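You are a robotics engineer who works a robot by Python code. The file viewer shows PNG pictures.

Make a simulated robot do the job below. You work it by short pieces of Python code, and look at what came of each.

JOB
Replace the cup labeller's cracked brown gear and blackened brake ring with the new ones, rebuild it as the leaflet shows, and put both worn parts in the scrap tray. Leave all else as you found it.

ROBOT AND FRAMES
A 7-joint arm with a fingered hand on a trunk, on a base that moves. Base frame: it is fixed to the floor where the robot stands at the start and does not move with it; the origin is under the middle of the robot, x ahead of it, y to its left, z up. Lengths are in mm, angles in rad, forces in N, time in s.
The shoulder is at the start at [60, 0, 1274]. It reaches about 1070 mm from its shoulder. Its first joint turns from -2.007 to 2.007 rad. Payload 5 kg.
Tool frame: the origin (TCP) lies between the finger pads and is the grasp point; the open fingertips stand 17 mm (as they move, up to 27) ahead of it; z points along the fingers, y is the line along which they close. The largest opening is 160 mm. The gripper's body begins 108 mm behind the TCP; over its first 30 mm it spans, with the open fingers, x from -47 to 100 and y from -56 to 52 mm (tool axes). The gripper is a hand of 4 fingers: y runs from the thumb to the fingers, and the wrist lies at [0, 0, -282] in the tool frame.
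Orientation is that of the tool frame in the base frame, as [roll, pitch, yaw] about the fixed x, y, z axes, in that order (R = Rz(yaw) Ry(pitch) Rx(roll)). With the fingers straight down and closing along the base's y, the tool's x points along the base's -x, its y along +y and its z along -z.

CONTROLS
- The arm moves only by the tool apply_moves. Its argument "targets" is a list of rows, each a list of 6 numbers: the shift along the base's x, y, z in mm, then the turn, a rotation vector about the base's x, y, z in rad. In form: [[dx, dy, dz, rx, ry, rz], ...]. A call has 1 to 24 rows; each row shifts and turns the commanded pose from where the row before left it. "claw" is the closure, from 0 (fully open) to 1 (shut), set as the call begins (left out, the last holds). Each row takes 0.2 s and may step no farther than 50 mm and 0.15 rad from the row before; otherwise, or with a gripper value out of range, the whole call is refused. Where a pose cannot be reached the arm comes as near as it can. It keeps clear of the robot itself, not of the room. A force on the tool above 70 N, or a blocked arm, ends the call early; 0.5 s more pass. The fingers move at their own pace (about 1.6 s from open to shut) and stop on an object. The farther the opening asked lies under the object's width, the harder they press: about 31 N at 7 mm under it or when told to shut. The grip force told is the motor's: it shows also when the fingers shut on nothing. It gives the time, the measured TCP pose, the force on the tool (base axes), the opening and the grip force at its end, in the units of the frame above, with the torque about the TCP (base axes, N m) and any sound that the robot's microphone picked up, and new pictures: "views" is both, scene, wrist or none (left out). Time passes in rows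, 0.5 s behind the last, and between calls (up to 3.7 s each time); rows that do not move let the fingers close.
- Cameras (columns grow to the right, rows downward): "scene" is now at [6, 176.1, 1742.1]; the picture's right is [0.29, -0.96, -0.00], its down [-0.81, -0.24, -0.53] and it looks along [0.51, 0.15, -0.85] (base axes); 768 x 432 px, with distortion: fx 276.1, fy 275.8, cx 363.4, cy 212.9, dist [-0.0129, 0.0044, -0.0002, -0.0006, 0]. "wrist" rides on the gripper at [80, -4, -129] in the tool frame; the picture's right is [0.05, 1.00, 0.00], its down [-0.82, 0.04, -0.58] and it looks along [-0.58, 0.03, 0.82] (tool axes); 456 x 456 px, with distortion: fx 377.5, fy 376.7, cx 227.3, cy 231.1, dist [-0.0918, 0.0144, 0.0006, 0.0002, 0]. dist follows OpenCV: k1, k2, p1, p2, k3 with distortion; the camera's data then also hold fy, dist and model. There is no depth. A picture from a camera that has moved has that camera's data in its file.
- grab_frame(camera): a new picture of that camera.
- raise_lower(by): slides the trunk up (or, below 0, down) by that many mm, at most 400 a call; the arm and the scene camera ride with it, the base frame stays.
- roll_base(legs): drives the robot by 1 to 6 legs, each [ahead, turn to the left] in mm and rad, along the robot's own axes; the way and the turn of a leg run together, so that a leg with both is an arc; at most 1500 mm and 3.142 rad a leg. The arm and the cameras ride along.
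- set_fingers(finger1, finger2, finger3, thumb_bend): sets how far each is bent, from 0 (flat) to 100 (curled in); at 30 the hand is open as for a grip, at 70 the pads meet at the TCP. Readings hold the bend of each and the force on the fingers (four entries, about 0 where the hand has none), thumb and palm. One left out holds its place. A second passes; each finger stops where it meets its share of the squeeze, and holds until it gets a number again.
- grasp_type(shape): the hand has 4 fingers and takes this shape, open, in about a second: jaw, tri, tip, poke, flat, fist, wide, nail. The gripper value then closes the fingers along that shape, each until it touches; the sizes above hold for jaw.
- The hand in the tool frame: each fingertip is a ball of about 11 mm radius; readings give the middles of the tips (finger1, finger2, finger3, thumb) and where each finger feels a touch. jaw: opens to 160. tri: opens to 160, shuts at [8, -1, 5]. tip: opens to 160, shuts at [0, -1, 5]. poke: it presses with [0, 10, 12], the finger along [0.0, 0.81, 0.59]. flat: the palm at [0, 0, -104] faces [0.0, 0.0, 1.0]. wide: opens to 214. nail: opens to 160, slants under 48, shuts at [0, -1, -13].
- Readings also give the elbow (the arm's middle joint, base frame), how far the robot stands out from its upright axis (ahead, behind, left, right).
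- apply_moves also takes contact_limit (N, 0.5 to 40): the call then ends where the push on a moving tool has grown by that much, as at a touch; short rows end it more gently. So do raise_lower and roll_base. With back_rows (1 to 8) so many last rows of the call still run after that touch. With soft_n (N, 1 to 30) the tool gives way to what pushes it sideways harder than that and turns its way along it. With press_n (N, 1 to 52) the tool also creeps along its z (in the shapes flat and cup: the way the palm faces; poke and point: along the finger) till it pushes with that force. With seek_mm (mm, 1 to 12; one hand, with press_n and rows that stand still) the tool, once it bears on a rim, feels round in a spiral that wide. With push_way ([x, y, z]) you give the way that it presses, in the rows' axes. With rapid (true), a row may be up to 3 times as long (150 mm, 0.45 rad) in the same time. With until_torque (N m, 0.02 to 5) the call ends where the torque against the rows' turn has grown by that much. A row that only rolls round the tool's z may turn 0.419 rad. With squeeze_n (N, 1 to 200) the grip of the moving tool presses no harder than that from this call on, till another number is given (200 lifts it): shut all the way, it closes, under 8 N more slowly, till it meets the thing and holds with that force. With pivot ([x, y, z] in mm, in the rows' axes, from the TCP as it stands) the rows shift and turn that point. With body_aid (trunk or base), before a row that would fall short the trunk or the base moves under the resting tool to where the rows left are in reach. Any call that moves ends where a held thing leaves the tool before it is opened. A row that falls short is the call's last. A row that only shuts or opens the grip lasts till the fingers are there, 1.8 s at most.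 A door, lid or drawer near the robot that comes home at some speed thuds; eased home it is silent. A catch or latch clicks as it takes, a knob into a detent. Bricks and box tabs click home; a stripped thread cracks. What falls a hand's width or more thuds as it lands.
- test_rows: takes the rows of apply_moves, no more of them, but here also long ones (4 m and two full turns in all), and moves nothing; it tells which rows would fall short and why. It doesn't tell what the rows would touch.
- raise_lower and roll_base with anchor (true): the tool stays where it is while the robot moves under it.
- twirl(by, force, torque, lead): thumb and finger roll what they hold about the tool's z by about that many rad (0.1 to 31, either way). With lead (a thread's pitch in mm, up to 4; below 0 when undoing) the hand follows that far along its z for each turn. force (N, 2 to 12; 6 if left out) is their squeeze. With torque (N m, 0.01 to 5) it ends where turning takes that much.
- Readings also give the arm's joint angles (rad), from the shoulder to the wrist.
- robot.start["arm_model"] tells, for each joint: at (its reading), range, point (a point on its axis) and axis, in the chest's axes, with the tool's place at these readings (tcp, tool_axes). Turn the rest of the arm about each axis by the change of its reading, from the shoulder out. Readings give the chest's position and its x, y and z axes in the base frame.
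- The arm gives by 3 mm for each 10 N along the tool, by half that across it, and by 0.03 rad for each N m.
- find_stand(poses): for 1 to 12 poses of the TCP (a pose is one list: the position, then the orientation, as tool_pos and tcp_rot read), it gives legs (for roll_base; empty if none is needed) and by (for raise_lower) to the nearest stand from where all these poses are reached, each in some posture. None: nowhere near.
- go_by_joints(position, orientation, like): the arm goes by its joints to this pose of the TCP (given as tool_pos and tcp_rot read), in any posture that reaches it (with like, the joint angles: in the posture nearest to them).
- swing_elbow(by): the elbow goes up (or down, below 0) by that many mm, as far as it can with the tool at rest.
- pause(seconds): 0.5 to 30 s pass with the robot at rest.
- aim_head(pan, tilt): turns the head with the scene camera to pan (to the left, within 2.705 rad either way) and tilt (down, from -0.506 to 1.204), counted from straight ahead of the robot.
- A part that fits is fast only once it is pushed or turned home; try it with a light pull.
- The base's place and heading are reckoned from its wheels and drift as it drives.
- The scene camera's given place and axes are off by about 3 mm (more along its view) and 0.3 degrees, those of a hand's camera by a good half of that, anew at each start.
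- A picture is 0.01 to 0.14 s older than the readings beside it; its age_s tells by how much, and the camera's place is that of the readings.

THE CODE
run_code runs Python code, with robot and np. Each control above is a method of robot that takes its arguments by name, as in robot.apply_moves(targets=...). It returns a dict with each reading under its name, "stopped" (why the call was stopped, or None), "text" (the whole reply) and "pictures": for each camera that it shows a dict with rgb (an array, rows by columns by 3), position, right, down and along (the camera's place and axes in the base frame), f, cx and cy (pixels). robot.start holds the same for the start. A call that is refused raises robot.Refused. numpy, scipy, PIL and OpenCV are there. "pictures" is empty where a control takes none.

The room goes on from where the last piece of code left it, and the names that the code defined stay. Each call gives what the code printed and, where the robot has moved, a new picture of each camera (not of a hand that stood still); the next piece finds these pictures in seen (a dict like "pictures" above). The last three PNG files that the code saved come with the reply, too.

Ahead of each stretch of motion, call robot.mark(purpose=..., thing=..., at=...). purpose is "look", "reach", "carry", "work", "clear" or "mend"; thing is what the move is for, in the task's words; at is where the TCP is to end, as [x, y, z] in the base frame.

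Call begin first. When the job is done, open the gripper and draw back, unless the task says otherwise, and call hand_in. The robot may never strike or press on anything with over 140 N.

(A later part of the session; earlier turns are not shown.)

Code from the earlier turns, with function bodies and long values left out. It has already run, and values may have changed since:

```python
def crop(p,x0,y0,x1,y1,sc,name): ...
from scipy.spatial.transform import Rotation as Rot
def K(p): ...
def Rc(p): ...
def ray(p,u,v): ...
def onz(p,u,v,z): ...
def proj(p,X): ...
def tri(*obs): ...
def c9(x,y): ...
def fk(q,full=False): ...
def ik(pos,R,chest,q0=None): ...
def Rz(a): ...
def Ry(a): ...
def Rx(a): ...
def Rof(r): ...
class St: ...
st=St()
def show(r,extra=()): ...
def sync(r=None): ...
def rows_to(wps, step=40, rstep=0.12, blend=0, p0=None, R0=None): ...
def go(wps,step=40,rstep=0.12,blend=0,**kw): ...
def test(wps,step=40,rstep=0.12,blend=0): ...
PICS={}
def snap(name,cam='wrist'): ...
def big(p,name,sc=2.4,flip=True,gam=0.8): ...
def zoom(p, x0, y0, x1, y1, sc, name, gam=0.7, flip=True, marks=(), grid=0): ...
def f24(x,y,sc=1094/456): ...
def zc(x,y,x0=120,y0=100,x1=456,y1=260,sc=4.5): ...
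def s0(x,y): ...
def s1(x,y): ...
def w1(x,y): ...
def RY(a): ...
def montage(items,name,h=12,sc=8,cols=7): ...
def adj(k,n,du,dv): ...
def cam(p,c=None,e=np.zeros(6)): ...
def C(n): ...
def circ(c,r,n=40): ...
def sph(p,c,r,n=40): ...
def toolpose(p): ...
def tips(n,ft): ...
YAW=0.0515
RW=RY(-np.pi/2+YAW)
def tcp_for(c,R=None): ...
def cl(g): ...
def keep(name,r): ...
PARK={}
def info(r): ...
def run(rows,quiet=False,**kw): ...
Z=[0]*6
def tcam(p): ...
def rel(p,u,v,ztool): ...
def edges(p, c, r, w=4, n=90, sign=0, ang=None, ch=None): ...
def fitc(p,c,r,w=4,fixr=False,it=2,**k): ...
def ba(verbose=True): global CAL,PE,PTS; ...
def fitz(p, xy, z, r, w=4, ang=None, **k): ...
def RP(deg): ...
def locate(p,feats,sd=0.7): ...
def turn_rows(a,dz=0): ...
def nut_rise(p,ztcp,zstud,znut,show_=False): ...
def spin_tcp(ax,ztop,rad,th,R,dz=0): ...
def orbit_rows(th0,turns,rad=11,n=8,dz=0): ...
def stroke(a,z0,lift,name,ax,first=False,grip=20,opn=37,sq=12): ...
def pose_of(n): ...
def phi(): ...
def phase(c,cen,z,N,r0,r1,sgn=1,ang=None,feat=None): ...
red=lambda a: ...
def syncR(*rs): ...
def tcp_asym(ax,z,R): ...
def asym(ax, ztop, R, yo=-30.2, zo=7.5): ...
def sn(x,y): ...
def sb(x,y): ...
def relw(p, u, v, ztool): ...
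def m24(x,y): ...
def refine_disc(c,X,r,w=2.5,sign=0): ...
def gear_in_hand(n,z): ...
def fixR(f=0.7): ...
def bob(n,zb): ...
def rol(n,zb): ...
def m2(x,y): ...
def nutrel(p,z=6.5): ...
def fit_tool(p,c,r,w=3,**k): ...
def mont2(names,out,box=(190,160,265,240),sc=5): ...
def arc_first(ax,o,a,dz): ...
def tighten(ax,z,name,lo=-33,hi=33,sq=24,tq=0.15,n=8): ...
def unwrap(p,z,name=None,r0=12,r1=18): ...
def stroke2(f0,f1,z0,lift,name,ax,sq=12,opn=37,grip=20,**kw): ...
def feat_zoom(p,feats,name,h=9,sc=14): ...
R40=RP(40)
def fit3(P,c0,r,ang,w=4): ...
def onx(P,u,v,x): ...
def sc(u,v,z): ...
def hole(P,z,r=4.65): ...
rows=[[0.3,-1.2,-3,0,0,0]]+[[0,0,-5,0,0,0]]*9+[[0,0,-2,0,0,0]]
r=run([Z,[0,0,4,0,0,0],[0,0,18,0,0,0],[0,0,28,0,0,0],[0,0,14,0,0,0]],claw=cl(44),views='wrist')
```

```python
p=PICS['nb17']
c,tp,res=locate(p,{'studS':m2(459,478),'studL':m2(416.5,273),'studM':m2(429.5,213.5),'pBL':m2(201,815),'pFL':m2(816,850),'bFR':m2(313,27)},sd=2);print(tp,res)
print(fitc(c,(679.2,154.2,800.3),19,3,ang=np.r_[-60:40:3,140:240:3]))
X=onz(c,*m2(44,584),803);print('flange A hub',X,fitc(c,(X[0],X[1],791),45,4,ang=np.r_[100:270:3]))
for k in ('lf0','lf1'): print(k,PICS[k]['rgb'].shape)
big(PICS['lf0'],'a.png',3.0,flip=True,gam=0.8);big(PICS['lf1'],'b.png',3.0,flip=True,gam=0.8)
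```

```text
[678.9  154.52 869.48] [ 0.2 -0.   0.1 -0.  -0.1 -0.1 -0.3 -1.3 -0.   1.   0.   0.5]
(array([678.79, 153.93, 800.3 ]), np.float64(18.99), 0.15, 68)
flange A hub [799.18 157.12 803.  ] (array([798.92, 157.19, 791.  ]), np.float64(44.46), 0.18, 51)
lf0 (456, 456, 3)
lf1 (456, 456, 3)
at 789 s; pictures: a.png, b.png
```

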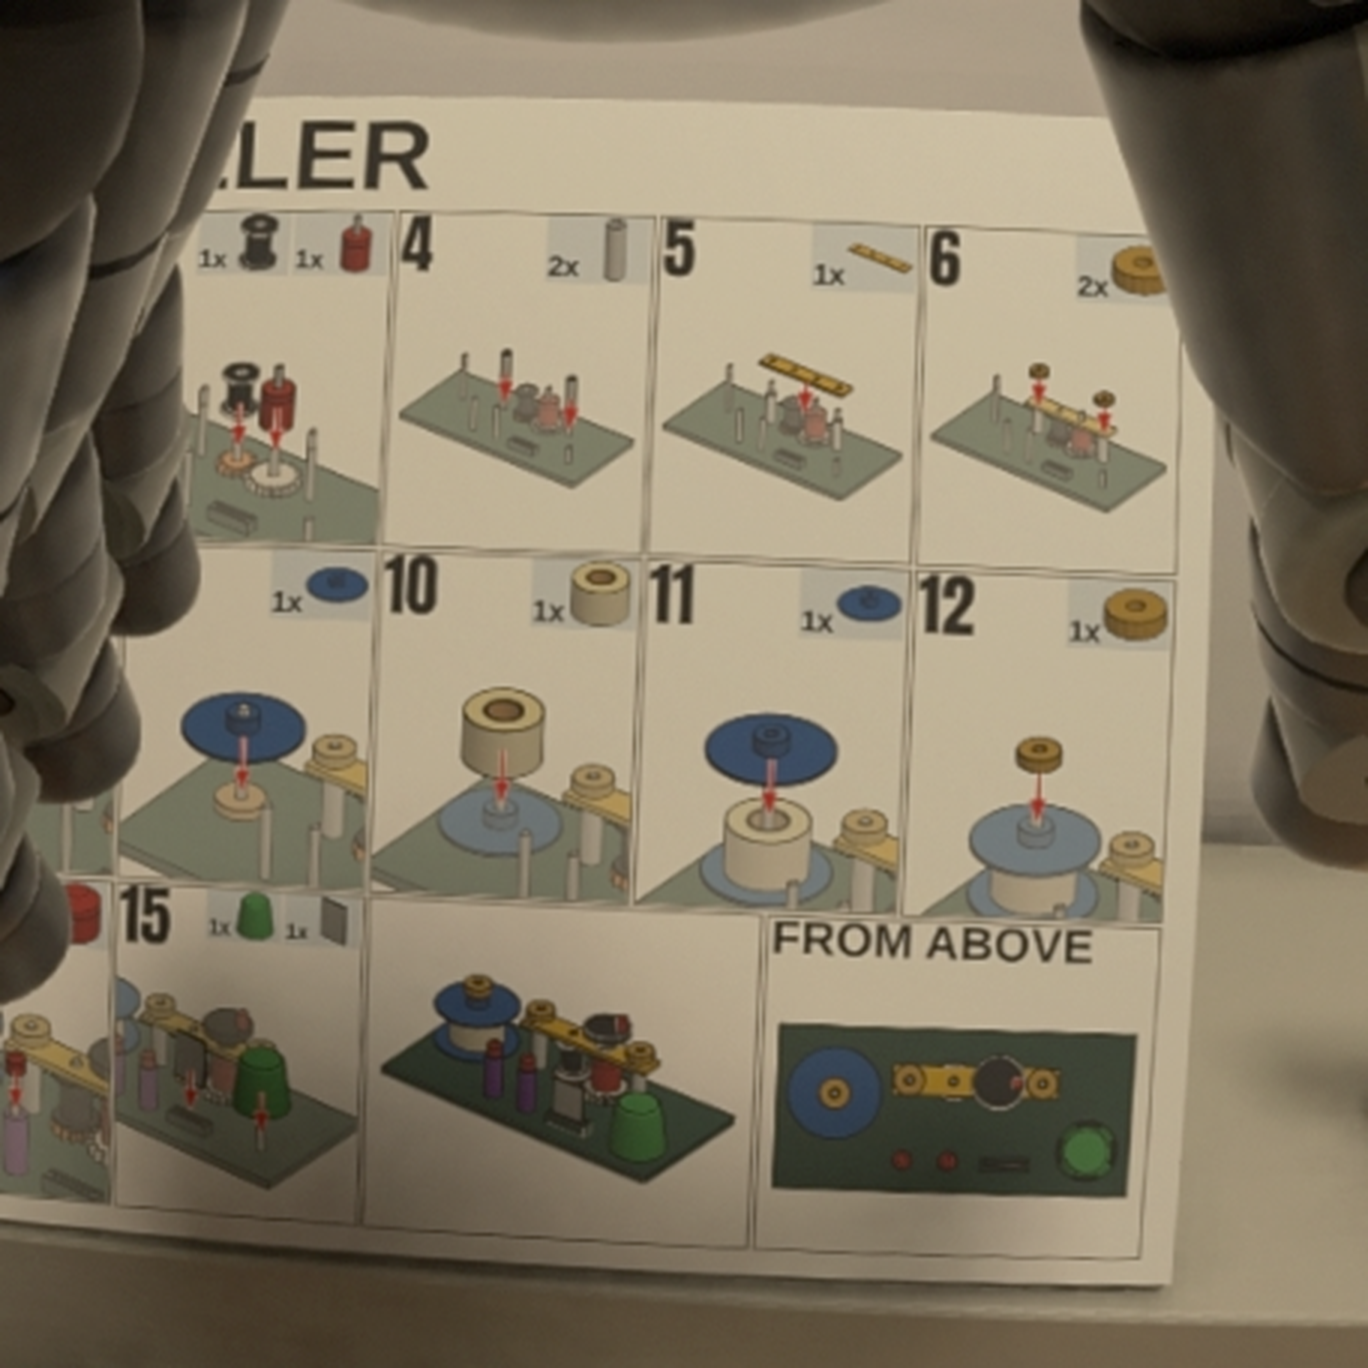

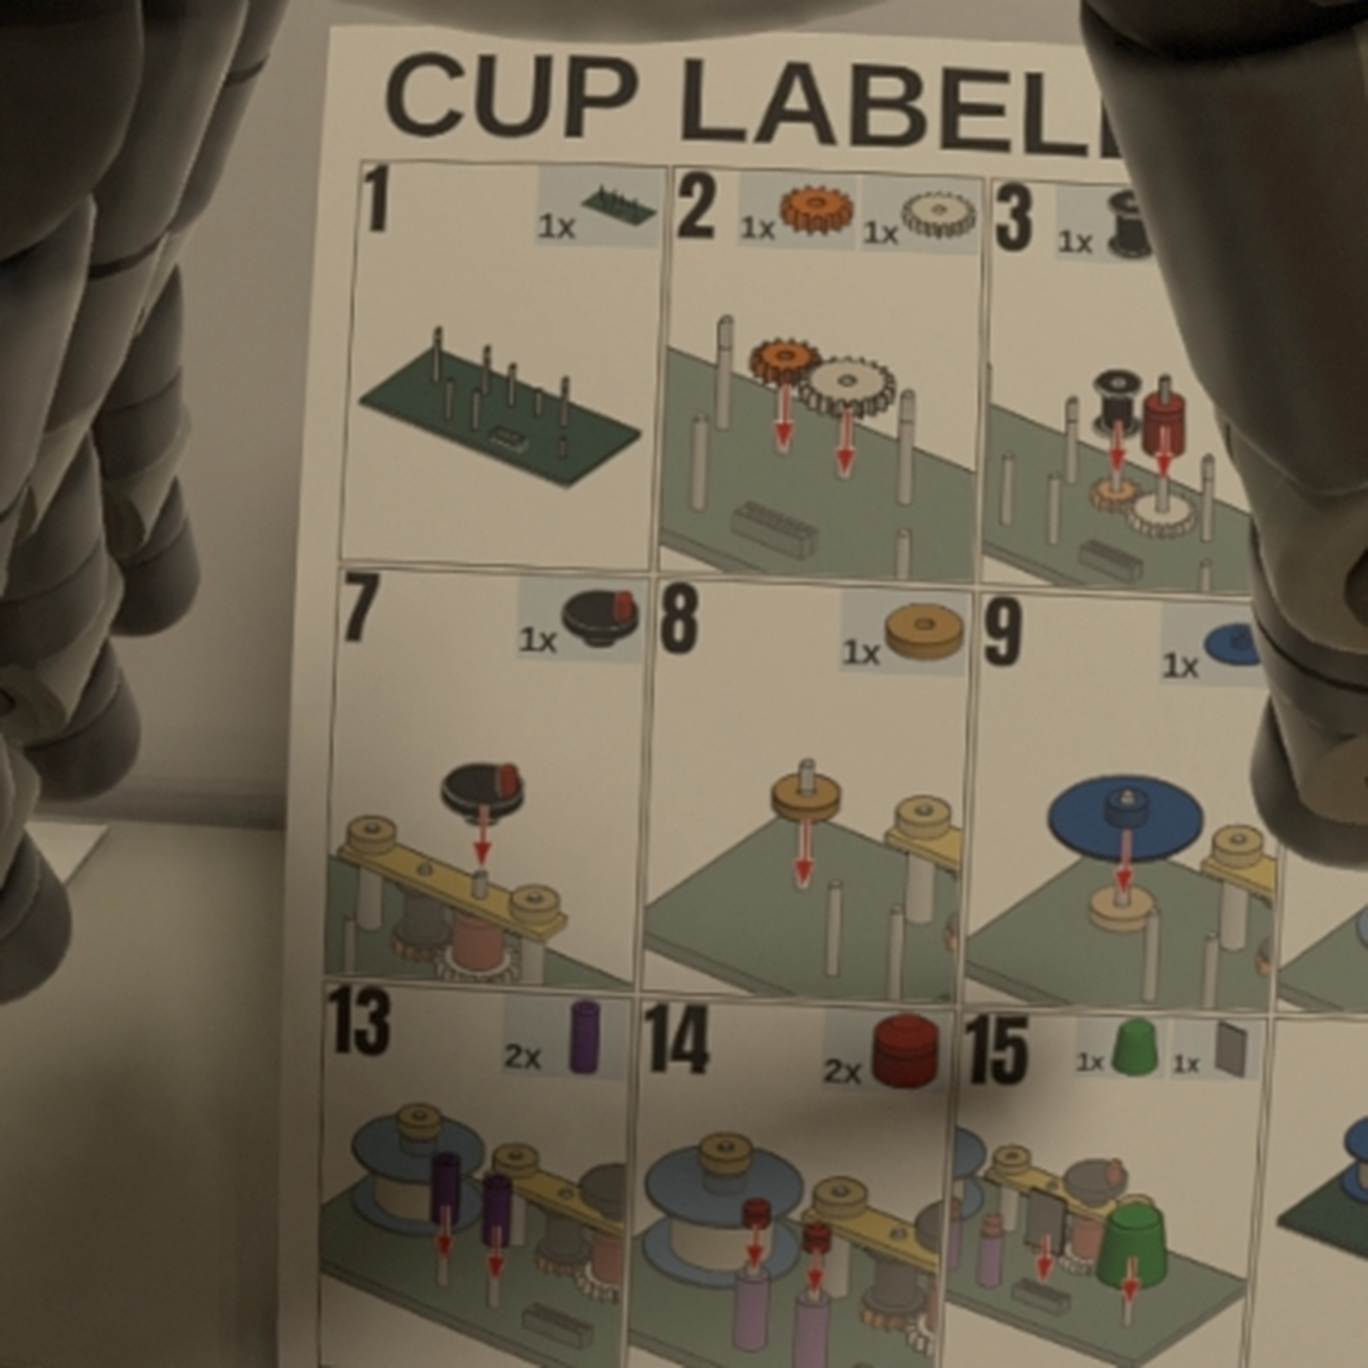

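```python
st.p=np.array([679.2,155.3,870.3]);PARK['flangeA']=np.array([799.0,157.2,788.0])
robot.mark(purpose='reach',thing='label roll with lower blue flange',at=[835,-2,814])
r=go([((682,153,908),RW),((800,60,905),RP(30)),((835,-2,885),R40),((835,-2,850),R40)],step=32,rstep=0.12,blend=25,claw=cl(70),views='wrist');keep('rl6',r)
p=snap('rl7');big(p,'a.png',2.0);syncR(r)
print(fit3(p,(0,-0.5,22),29.3,np.r_[-60:60:3,130:230:3],w=5))
print(fit3(PICS['rl5'],(0,-0.5,-5),29.3,np.r_[-60:60:3,130:230:3],w=5),fit3(PICS['rl2'],(0,-0.5,-5),29.3,np.r_[-60:60:3,130:230:3],w=5))
```

```text
t 791.2 pos [836.4, -2.8, 851.0] rot [3.136, -0.003, 2.318] F [-0.2, -0.9, -0.2] M [0.01, -0.02, 0.02] gap 70.6 gf 0.0 stop None
   q [0.188, 0.609, 0.222, 1.857, -0.401, 0.806, -0.815] ff [0.0, 0.0, 0.0, 0.1, 0.0, 0.1]
   | joints allow a turn about the tool's z of: [5.585, -2.618]
   tips [[30.4, 125.4, -15.2], [0.5, 45.7, 4.9], [-29.7, 124.5, -14.5], [0.1, -48.0, 3.3]] cmd [835.  -2. 850.]
   campose [836.4  -1.9 851.3]
R err [0.0045, -0.002, -0.0036]
(array([ 1.13, -0.91, 23.02]), np.float64(0.16), 69)
(array([ 0.29, -0.63, -5.09]), np.float64(0.13), 44) (array([-0.16, -0.25, -4.46]), np.float64(0.1), 57)
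at 791 s; pictures: scene, wrist, a.png
```

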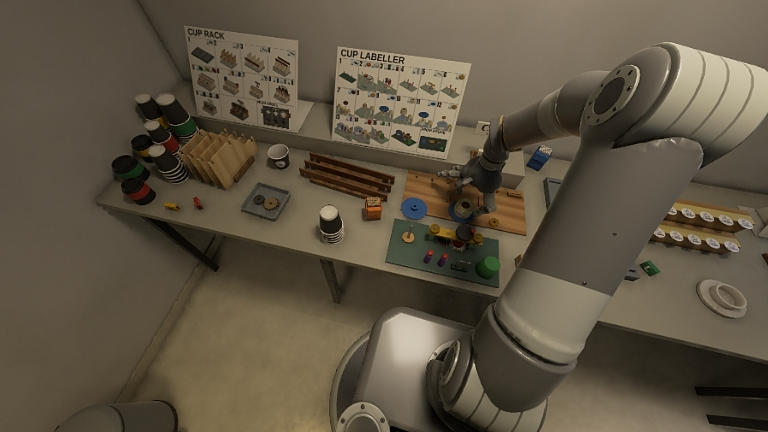

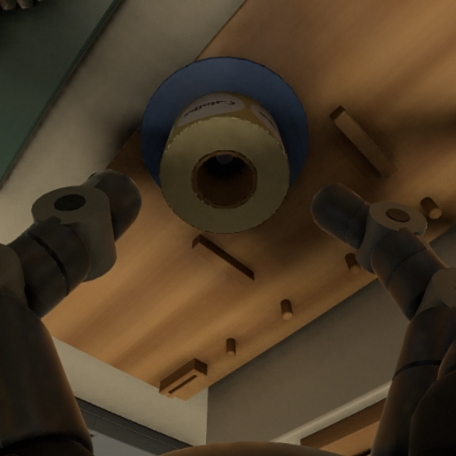

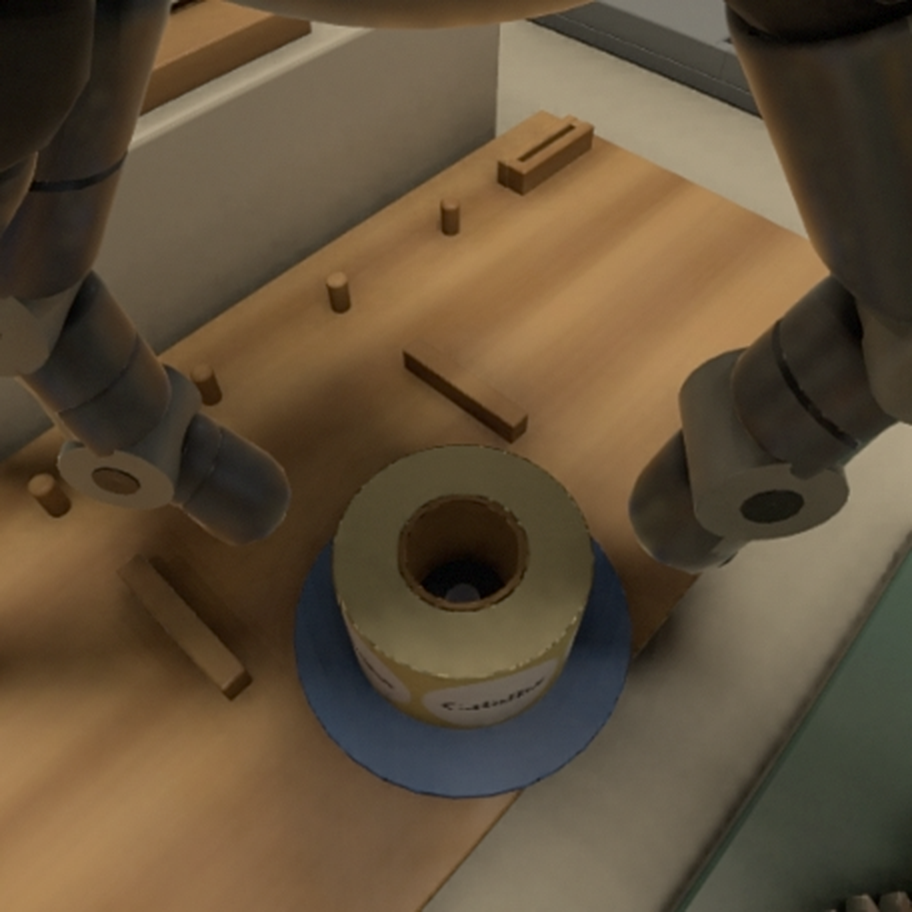

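```python
st.p=np.array([836.2,-2.3,851.1]);fixR(0.7)
d=st.R@np.array([1.0,0.2,0]);rv=Rot.from_matrix(R40@st.R.T).as_rotvec()
r=run([[float(d[0]),float(d[1]),-12,*map(float,rv)],[0,0,-15,0,0,0],[0,0,-8,0,0,0],[0,0,-2.5,0,0,0]],claw=cl(65),quiet=True);show(r)
r=run([Z],claw=cl(44),squeeze_n=12,views='wrist');keep('rl8',r);big(PICS['rl8'],'a.png',2.0)
robot.mark(purpose='carry',thing='label roll with lower blue flange',at=[680,154.5,828])
r=run([[0,0,3,0,0,0],[0,0,7,0,0,0],[0,0,10,0,0,0]],views='wrist');keep('rl9',r);big(PICS['rl9'],'b.png',2.0)
for k in ('rl8','rl9'): print(fit3(PICS[k],(0,-1,-15),29.3,np.r_[-60:60:3,130:230:3],w=5),fit3(PICS[k],(0,-1,25),45,np.r_[-80:80:3],w=5))
```

```text
R err [0.0045, -0.002, -0.0036]
t 792.4 pos [835.7, -1.7, 813.1] rot [-3.14, 0.001, 2.322] F [-0.1, -0.4, -0.7] M [0.01, -0.03, -0.01] gap 66.5 gf 0.1 stop None
   q [0.166, 0.679, 0.201, 1.861, -0.407, 0.724, -0.77] ff [0.0, 1.6, 0.1, 0.0, 1.6, 0.0]
   | touch: [-, [1.1, 28.1, 2.4], -, [2.2, -30.8, 1.4]]
   | joints allow a turn about the tool's z of: [5.411, -2.618]
t 793.7 pos [835.5, -1.6, 813.2] rot [-3.139, 0.001, 2.321] F [-0.9, -1.0, 0.2] M [-0.02, 0.05, -0.01] gap 61.2 gf 12.0 stop None
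   q [0.166, 0.677, 0.201, 1.861, -0.407, 0.724, -0.77] ff [0.0, 7.9, 0.0, 0.0, 8.1, 0.0]
   | mean force: [0.22, -0.08, 0.32]
   | touch: [-, [2.0, 27.4, -0.4], -, [2.3, -29.8, -3.5]]
   | joints allow a turn about the tool's z of: [5.411, -2.618]
   tips [[30.0, 105.8, -0.3], [-0.4, 35.1, -1.3], [-30.2, 107.1, -1.0], [0.2, -40.7, -4.2]] cmd [835.7  -1.4 813.6]
   campose [835.4  -0.9 813.1]
t 794.8 pos [835.1, -0.3, 833.5] rot [3.14, 0.002, 2.324] F [-0.2, -0.2, -0.9] M [0.01, 0.0, 0.0] gap 59.7 gf 12.2 stop None
   q [0.173, 0.639, 0.209, 1.862, -0.405, 0.768, -0.791] ff [0.1, 8.4, 0.0, 0.0, 8.5, 0.0]
   | touch: [-, [2.2, 29.1, -2.6], -, [1.8, -28.6, -5.2]]
   | joints allow a turn about the tool's z of: [5.411, -2.618]
   tips [[30.3, 108.1, -0.6], [0.1, 36.3, -1.5], [-30.2, 101.8, 2.0], [0.4, -39.0, -4.7]] cmd [835.7  -1.4 833.6]
   campose [836.6  -1.7 833.1]
(array([  0.8 ,  -0.48, -15.95]), np.float64(0.16), 61) (array([ 1.72, -0.13, 24.42]), np.float64(0.08), 53)
(array([  1.65,   0.2 , -18.93]), np.float64(0.07), 57) (array([-0.38, -1.32, 30.88]), np.float64(0.19), 23)
at 795 s; pictures: scene, wrist, a.png, b.png
```

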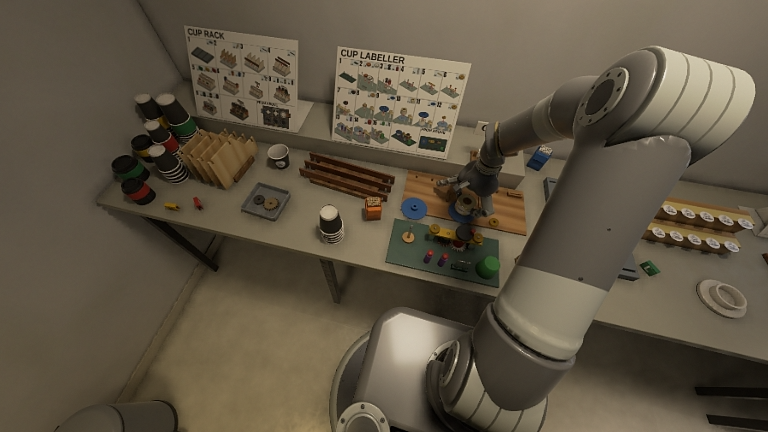

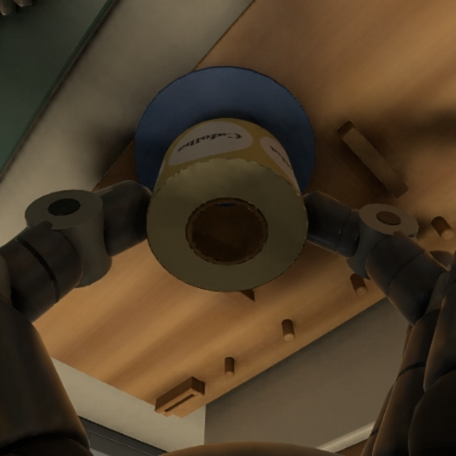

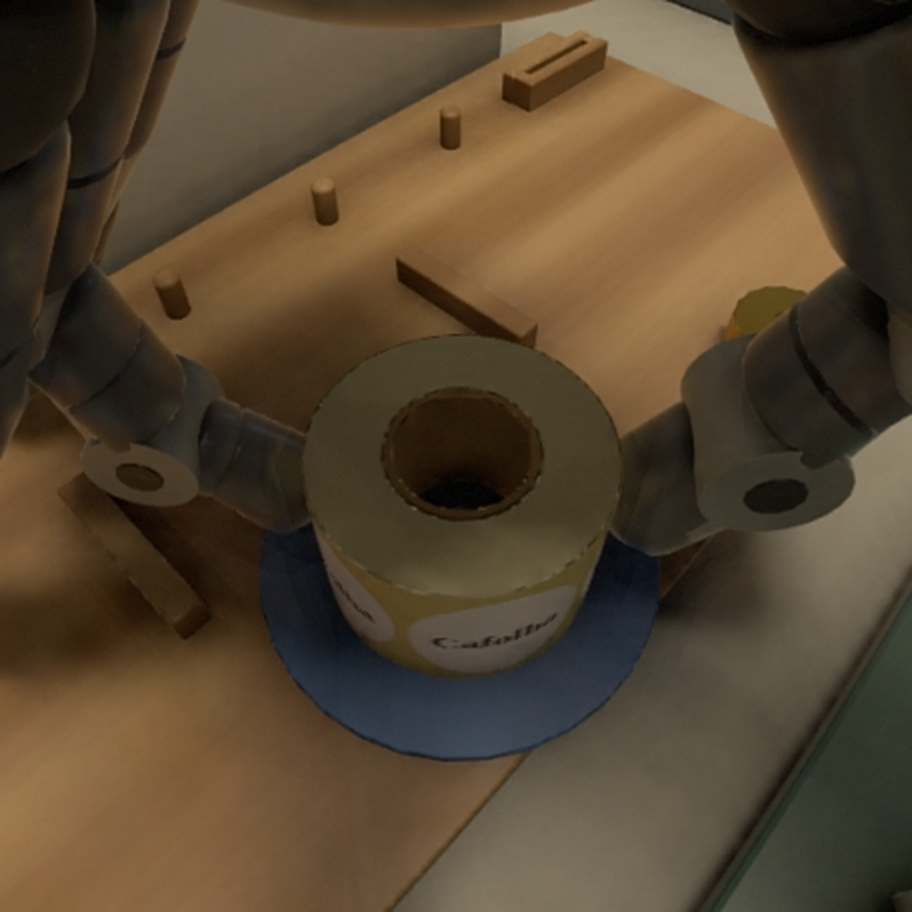

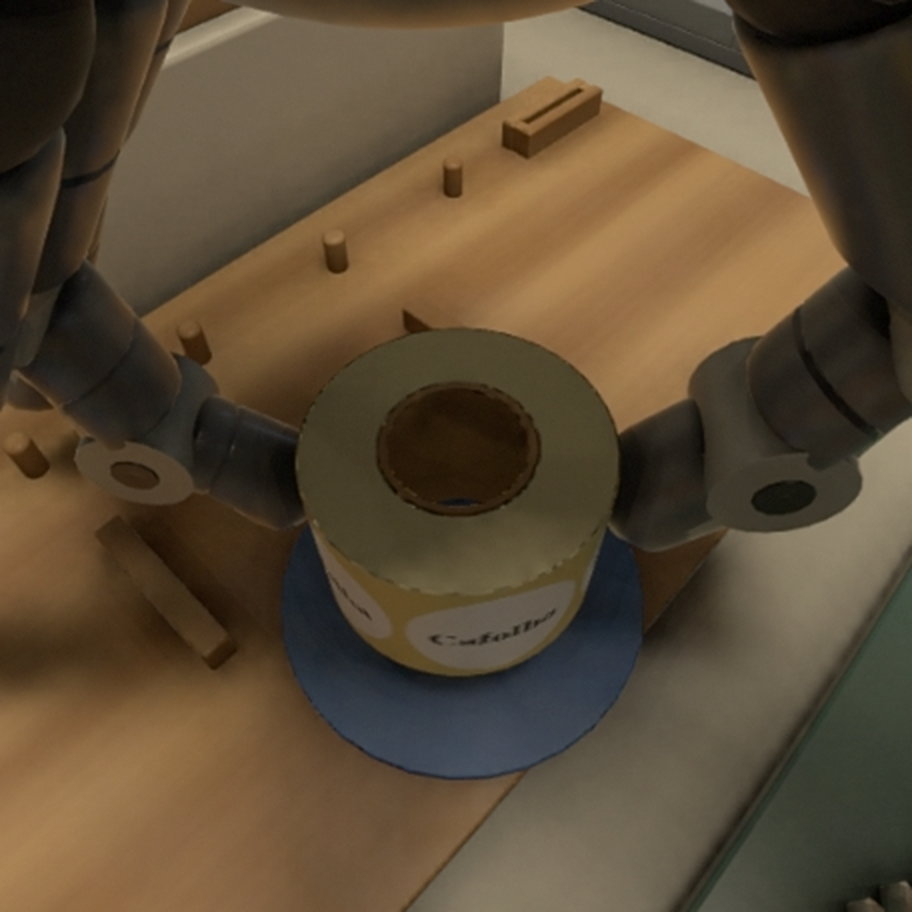

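```python
robot.mark(purpose='carry',thing='label roll',at=[845,-165,809])
R70=RP(70)
r=go([((836,-8,850),R40),((845,-160,848),R70),((845,-165,818),R70)],step=22,rstep=0.1,blend=18,quiet=True);show(r)
r=run([[0,0,-2.5,0,0,0]]*2+[[0,0,-1.5,0,0,0]]*5,contact_limit=2.5,views='wrist');keep('rl10',r);big(PICS['rl10'],'a.png',2.0);syncR(r)
```

```text
t 797.2 pos [844.9, -166.0, 816.4] rot [-3.139, 0.002, 2.843] F [0.0, -0.5, -1.1] M [0.03, 0.0, -0.05] gap 58.7 gf 12.1 stop None
   q [0.527, 0.745, 0.297, 1.737, -0.529, 0.82, -1.55] ff [0.0, 8.1, 0.0, 0.0, 8.3, 0.1]
   | touch: [-, [1.5, 28.8, -3.3], -, [2.0, -29.9, -5.6]]
   | joints allow a turn about the tool's z of: [6.283, -1.745]
t 798.9 pos [845.9, -164.4, 806.3] rot [-3.139, 0.004, 2.842] F [-1.0, 0.7, 1.4] M [-0.03, 0.03, 0.01] gap 57.8 gf 11.9 stop None
   q [0.522, 0.763, 0.291, 1.738, -0.529, 0.798, -1.534] ff [0.0, 8.9, 0.0, 0.0, 8.9, 0.0]
   | touch: [-, [1.4, 28.1, -4.4], -, [1.7, -29.8, -6.5]]
   | joints allow a turn about the tool's z of: [6.109, -1.745]
   tips [[30.3, 108.1, -0.6], [-0.7, 36.2, -3.6], [-29.6, 95.6, 4.0], [-0.2, -40.0, -5.8]] cmd [ 845.  -165.   805.5]
   campose [ 845.5 -164.4  806.7]
R err [-0.0037, -0.0036, -0.0016]
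at 799 s; pictures: scene, wrist, a.png
```

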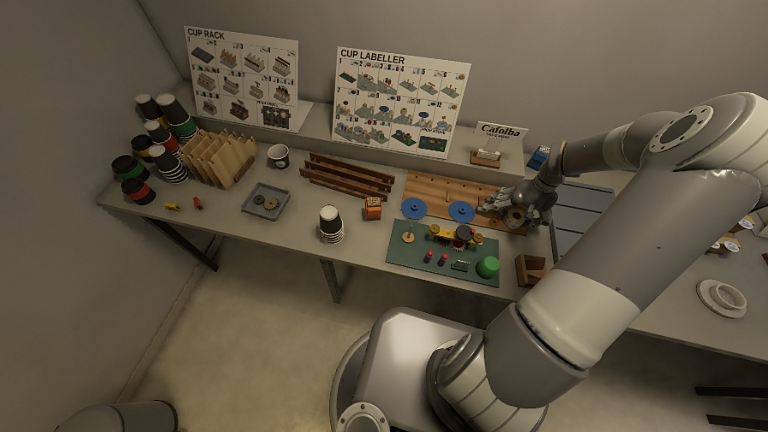

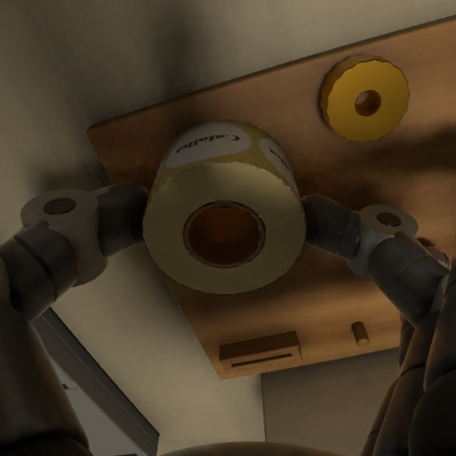

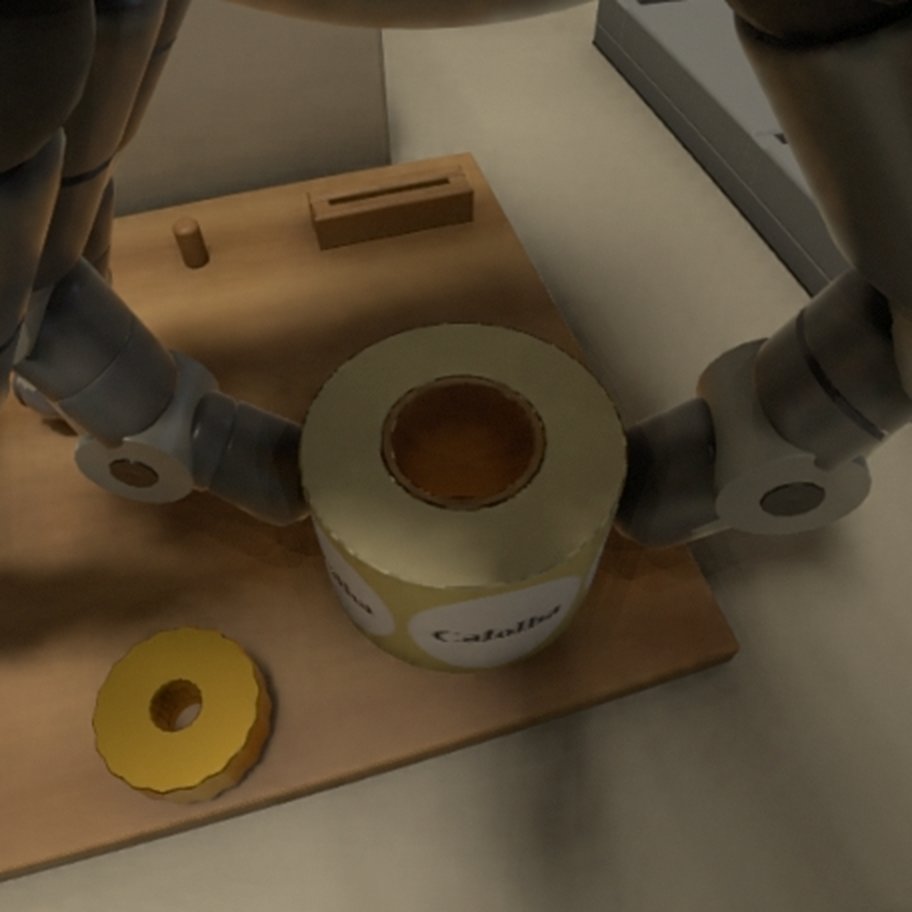

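```python
import inspect
p=snap('rl11'); s=snap('s11','scene')
from PIL import Image
big(PICS['rl11'],'a.png',sc=2)
Image.fromarray(PICS['s11']['rgb']).resize((1536,864),Image.LANCZOS).save('b.png')
```

```text
at 799 s; pictures: a.png, b.png
```

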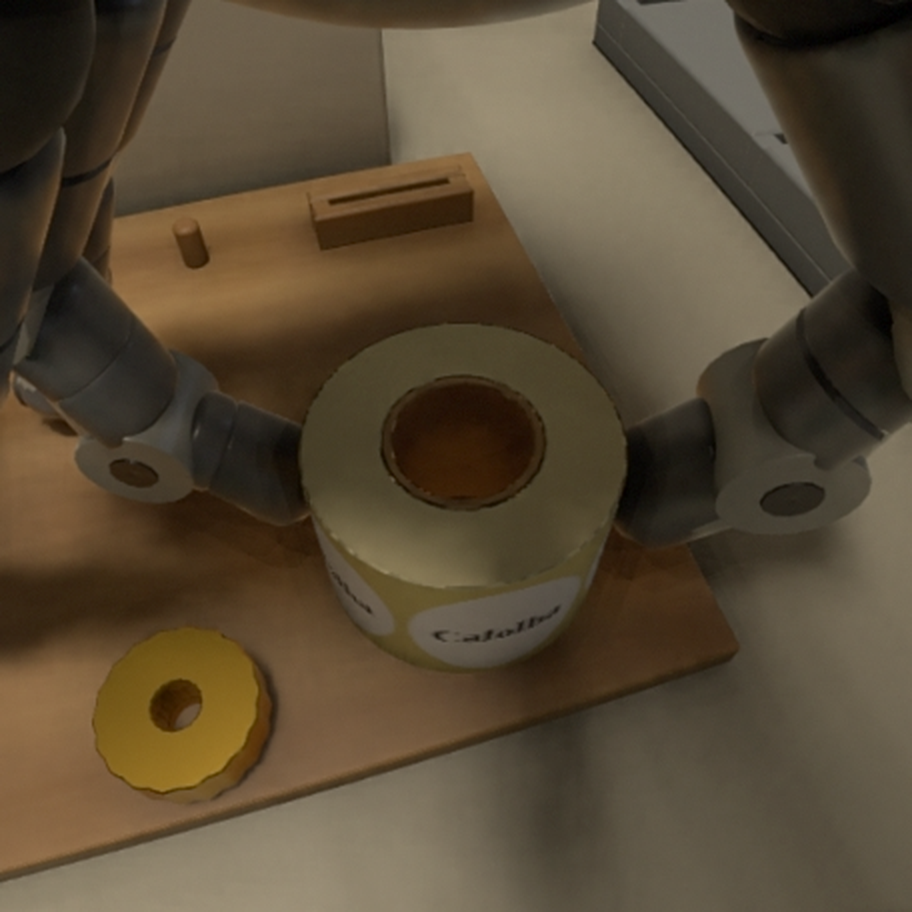

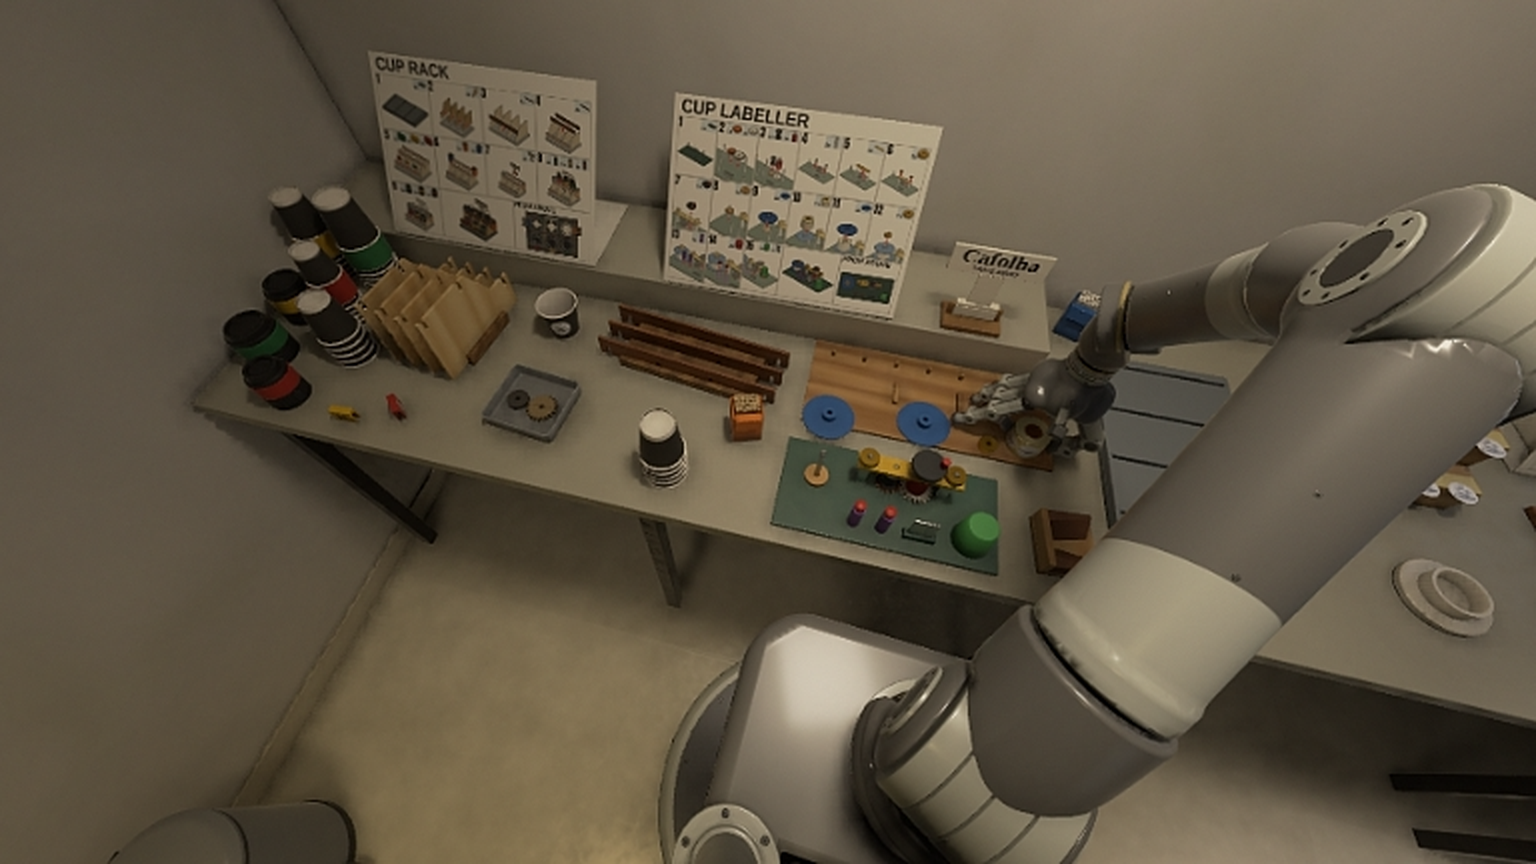

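```python
P=PICS['rl11']
print(st.r['fingertips'],st.r['finger_gap'])
c,res,n=fit3(P,(0,-1,-21.5),29.3,np.r_[0:360:4]);print(c,res,n)
tp,tR=toolpose(P);print(tp,tp+tR@c)
robot.mark(purpose='clear',thing='label roll',at=[845,-165,860])
r=run([Z,[0,0,2,0,0,0],[0,0,3,0,0,0]],claw=cl(72),views='wrist');keep('rl12',r)
big(PICS['rl12'],'a.png',sc=2)
```

```text
[[30.3, 108.1, -0.6], [-0.7, 36.2, -3.6], [-29.6, 95.6, 4.0], [-0.2, -40.0, -5.8]] 57.8
[  0.79  -0.64 -19.35] 0.1 70
[ 845.46 -164.41  806.7 ] [ 844.44 -164.72  826.05]
t 801.2 pos [844.9, -165.1, 809.4] rot [-3.139, 0.004, 2.843] F [-0.8, -0.4, -0.2] M [-0.02, -0.02, 0.01] gap 74.4 gf 0.1 stop None
   q [0.525, 0.756, 0.293, 1.738, -0.529, 0.803, -1.539] ff [0.0, 0.0, 0.0, 0.0, 0.1, 0.1]
   | joints allow a turn about the tool's z of: [6.283, -1.745]
   tips [[30.0, 124.9, -14.5], [0.4, 47.8, 6.8], [-29.6, 124.9, -15.3], [-0.2, -49.0, 3.8]] cmd [ 845.  -165.   810.5]
   campose [ 844.8 -165.8  809.7]
at 801 s; pictures: scene, wrist, a.png
```

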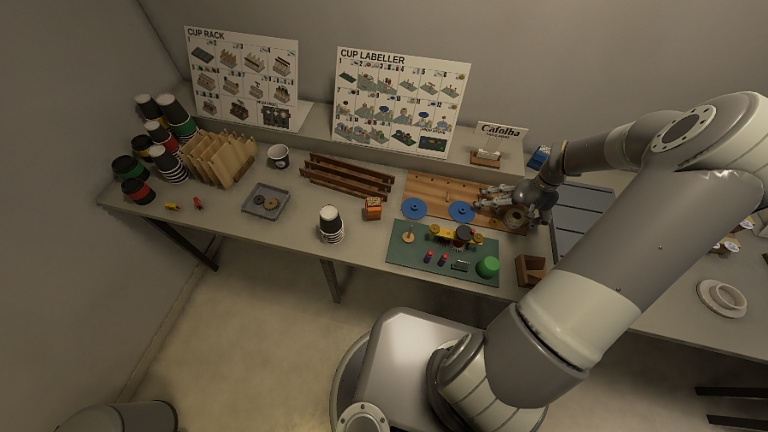

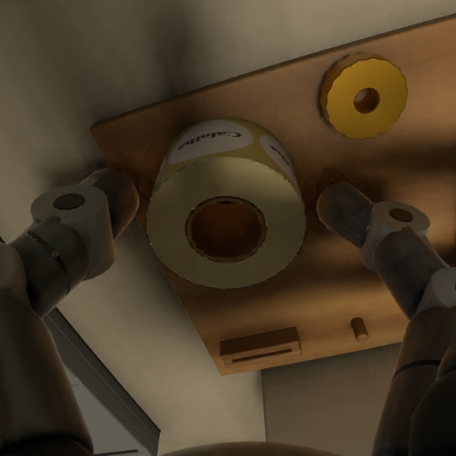

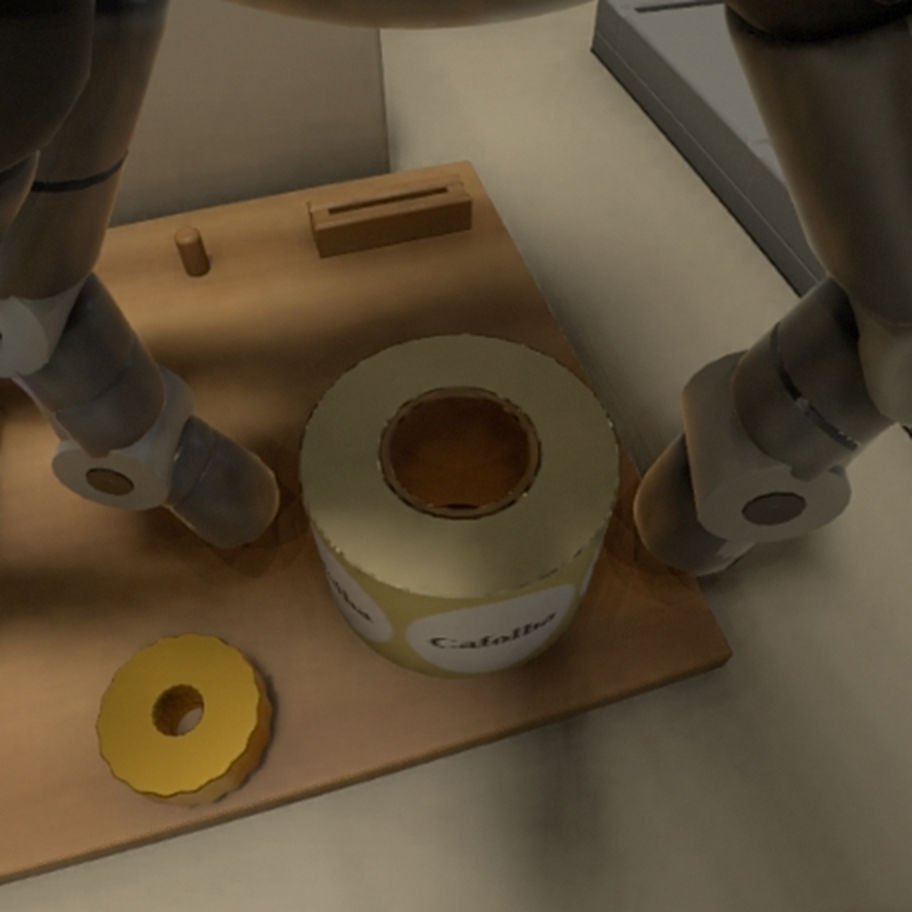

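```python
c,res,n=fit3(PICS['rl12'],(0,-1,-17),29.3,np.r_[0:360:4]);tp,tR=toolpose(PICS['rl12']);print(c,res,tp+tR@c)
PARK['roll']=np.array([844.5,-164.7,823.0])
r=go([((845,-163,853),None)],step=30,quiet=True)
robot.mark(purpose='reach',thing='lower blue flange',at=[835,-1,822])
R65=RP(65)
r=go([((841,-90,853),RP(68)),((835,-1,822),R65)],step=35,blend=30,claw=cl(32),views='wrist');keep('lf0',r)
big(PICS['lf0'],'a.png',sc=2)
```

```text
[  0.67   0.03 -15.79] 0.1 [ 844.12 -165.53  825.5 ]
t 803.6 pos [834.7, -1.5, 822.6] rot [-3.138, 0.003, 2.762] F [0.2, 0.4, -0.5] M [0.04, 0.01, 0.01] gap 34.2 gf 0.0 stop None
   q [0.237, 0.672, 0.291, 1.862, -0.503, 0.754, -1.147] ff [0.1, 0.0, 0.0, 0.1, 0.1, 0.0]
   | joints allow a turn about the tool's z of: [5.934, -2.269]
   tips [[30.0, 124.9, -14.5], [0.5, 27.7, -12.1], [-29.6, 124.9, -15.3], [0.5, -29.1, -14.4]] cmd [835.  -1. 822.]
   campose [834.1  -1.7 820.5]
at 804 s; pictures: scene, wrist, a.png
```

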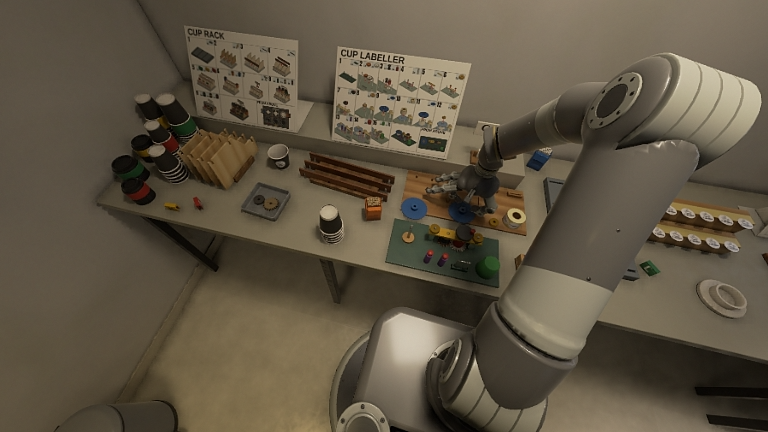

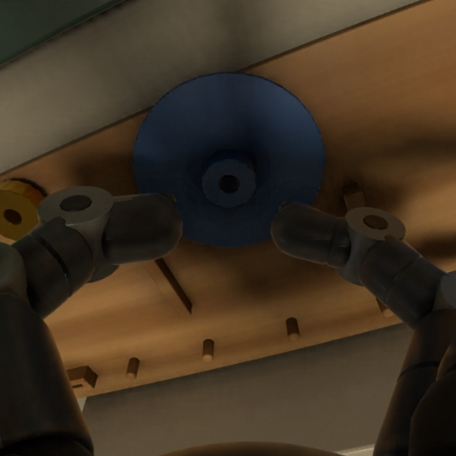

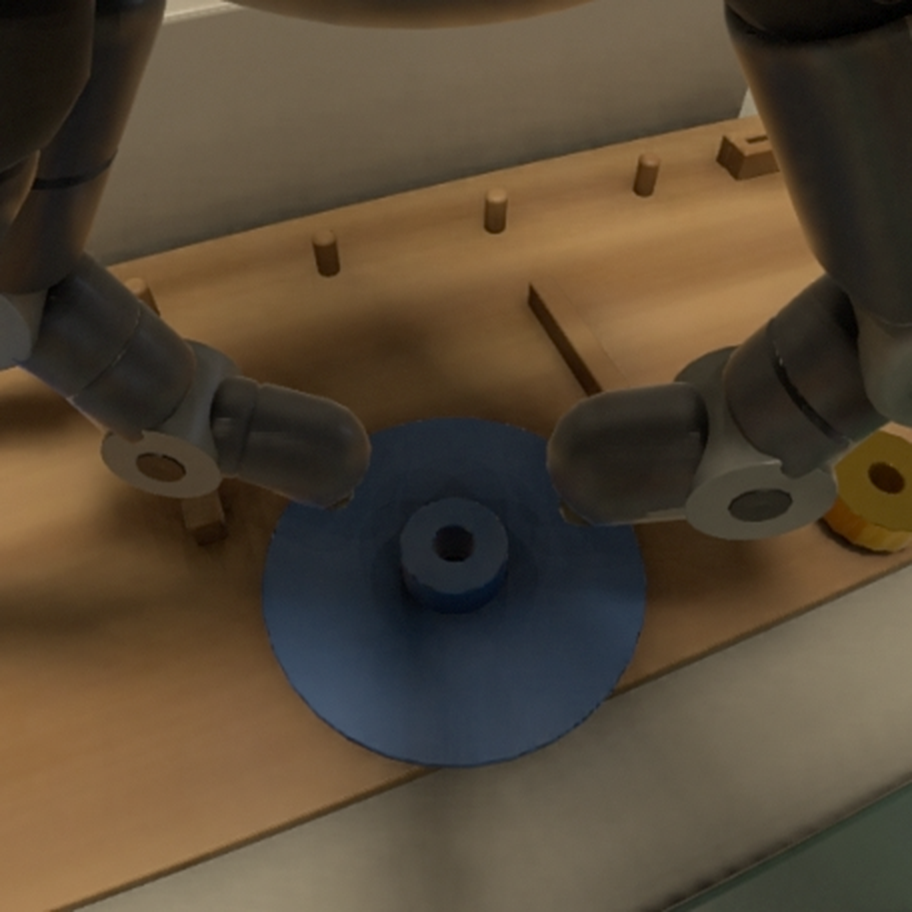

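```python
P=PICS['lf0'];tp,tR=toolpose(P)
c,res,n=fit3(P,(0,0,31),45,np.r_[-110:110:3]);print('rim',c,res,n,tp+tR@c)
c2,res,n=fit3(P,(c[0],c[1],c[2]-12),12,np.r_[0:360:5],w=3);print('hub',c2,res,n,tp+tR@c2)
print(fitc(tcam(P),(c[0],c[1],c[2]-12),12,3,ang=np.r_[0:360:5]))
print(hole(P,c[2]-12))
th=np.linspace(0,2*np.pi,90)
tc=tcam(P)
zoom(P,120,60,340,260,4.5,'a.png',marks=[proj(tc,np.c_[c[0]+45*np.cos(th),c[1]+45*np.sin(th),0*th+c[2]]),proj(tc,np.c_[c[0]+12*np.cos(th[::3]),c[1]+12*np.sin(th[::3]),0*th[::3]+c[2]-12])])
print(st.m,syncR(st.r) is None)
```

```text
rim [ 1.2   1.14 31.59] 0.13 58 [833.46  -0.4  788.91]
hub [ 1.1  1.1 19.7] 0.11 71 [833.51  -0.41 800.8 ]
(array([ 1.16,  1.1 , 19.59]), np.float64(11.98), 0.11, 71)
(array([-0.26, -0.33, 19.59]), 4.65, 0.24, 21)
R err [-0.005, -0.0017, 0.0046]
[834.39  -1.62 821.55] False
at 804 s; pictures: a.png
```

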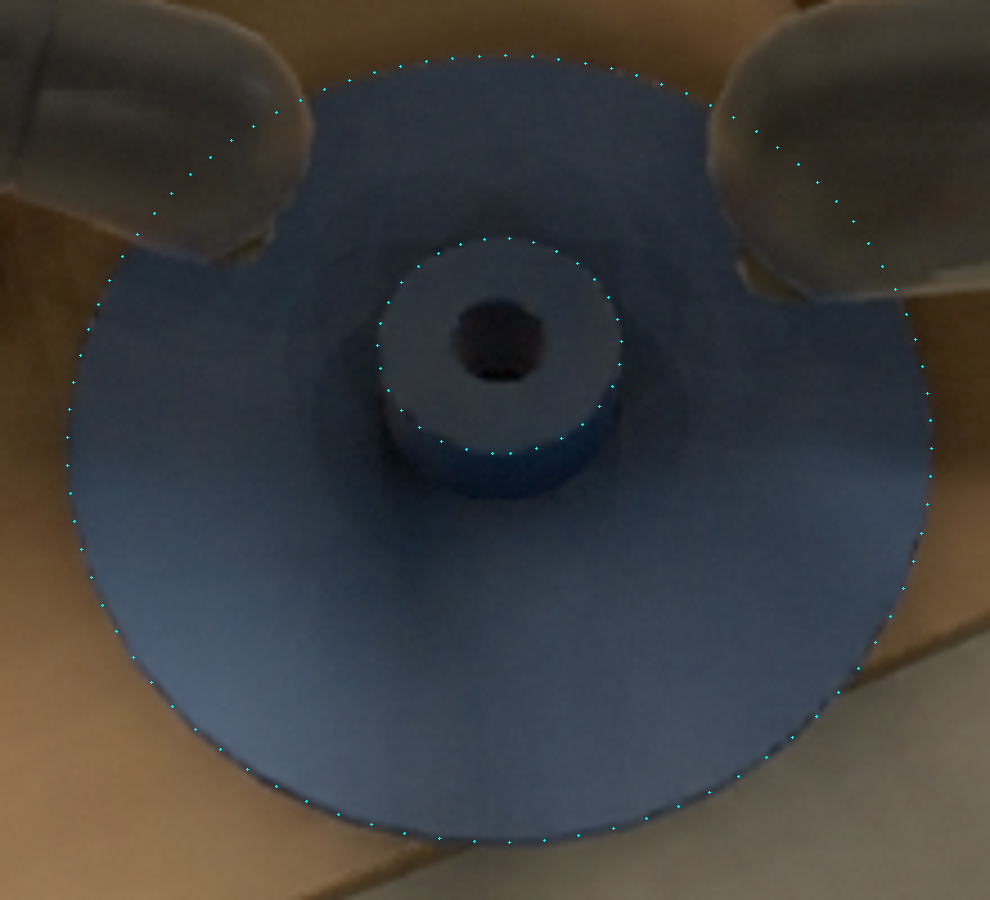

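```python
tc=tcam(P)
def onx(u,v,x):
    o,d=ray(tc,u,v);return o+d*(x-o[0])/d[0]
for nm,(a,b) in dict(fj=(160,465),tj=(760,505)).items():
    u,v=m2(a,b)
    print(nm,[onx(u,v,x).round(1) for x in (10,13,16)])
u,v=m2(210,522);X=onz(cam(P),u,v,794.5);print('rail end',X,tR.T@(X-tp))
print(YAW, st.R[:,1])
```

```text
fj [array([ 10. ,  52.2, -21. ]), array([ 13. ,  49.8, -25.6]), array([ 16. ,  47.5, -30.2])]
tj [array([ 10. , -53.7, -16. ]), array([ 13. , -51.5, -20.9]), array([ 16. , -49.4, -25.7])]
rail end [860.76  51.6  794.5 ] [-4.84 59.54 25.76]
0.0515 [0.38 0.93 0.  ]
at 804 s; pictures: none, as the robot has not moved
```

```python
d=st.R@np.array([0.9,1.8,0]);tgt=st.p+d
robot.mark(purpose='reach',thing='lower blue flange',at=[float(tgt[0]),float(tgt[1]),789])
r=go([((tgt[0],tgt[1],797),None)],step=15,claw=cl(28),quiet=True)
r=run([[0,0,-3,0,0,0]]*2+[[0,0,-1.5,0,0,0]]*4,contact_limit=2.5,views='wrist');keep('lf1',r)
P=PICS['lf1']
c,res,n=fit3(P,(0,-1,-2),45,np.r_[-70:70:3]);print('rim',c,res,n)
print(fit3(P,(c[0],c[1],c[2]-12),12,np.r_[0:360:5],w=3))
big(P,'a.png',sc=2)
```

```text
t 805.9 pos [835.3, 1.5, 789.6] rot [-3.139, 0.003, 2.762] F [0.9, 0.9, 0.7] M [-0.02, 0.0, -0.01] gap 27.9 gf 0.1 stop stopped in row 5: the force on the tool changed by as much as was asked; the commanded pose now lies on the row's line, as far along as the tool got
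   q [0.218, 0.733, 0.271, 1.855, -0.508, 0.691, -1.107] ff [0.1, 0.0, 0.0, 0.1, 0.8, 0.1]
   | touch: [-, -, -, [-0.7, -26.3, -1.3]]
   | joints allow a turn about the tool's z of: [5.76, -2.269]
   | stopped in row 5: the force on the tool changed by as much as was asked; the commanded pose now lies on the row's line, as far along as the tool got
   tips [[29.4, 121.7, -11.8], [-0.2, 24.7, -11.7], [-30.2, 123.0, -13.1], [0.7, -27.2, -13.7]] cmd [834.8   1.  789.2]
   campose [835.2   1.8 788.8]
rim [ 0.71 -0.98 -1.28] 0.1 39
(array([  0.58,  -1.07, -12.28]), np.float64(0.13), 69)
at 806 s; pictures: scene, wrist, a.png
```

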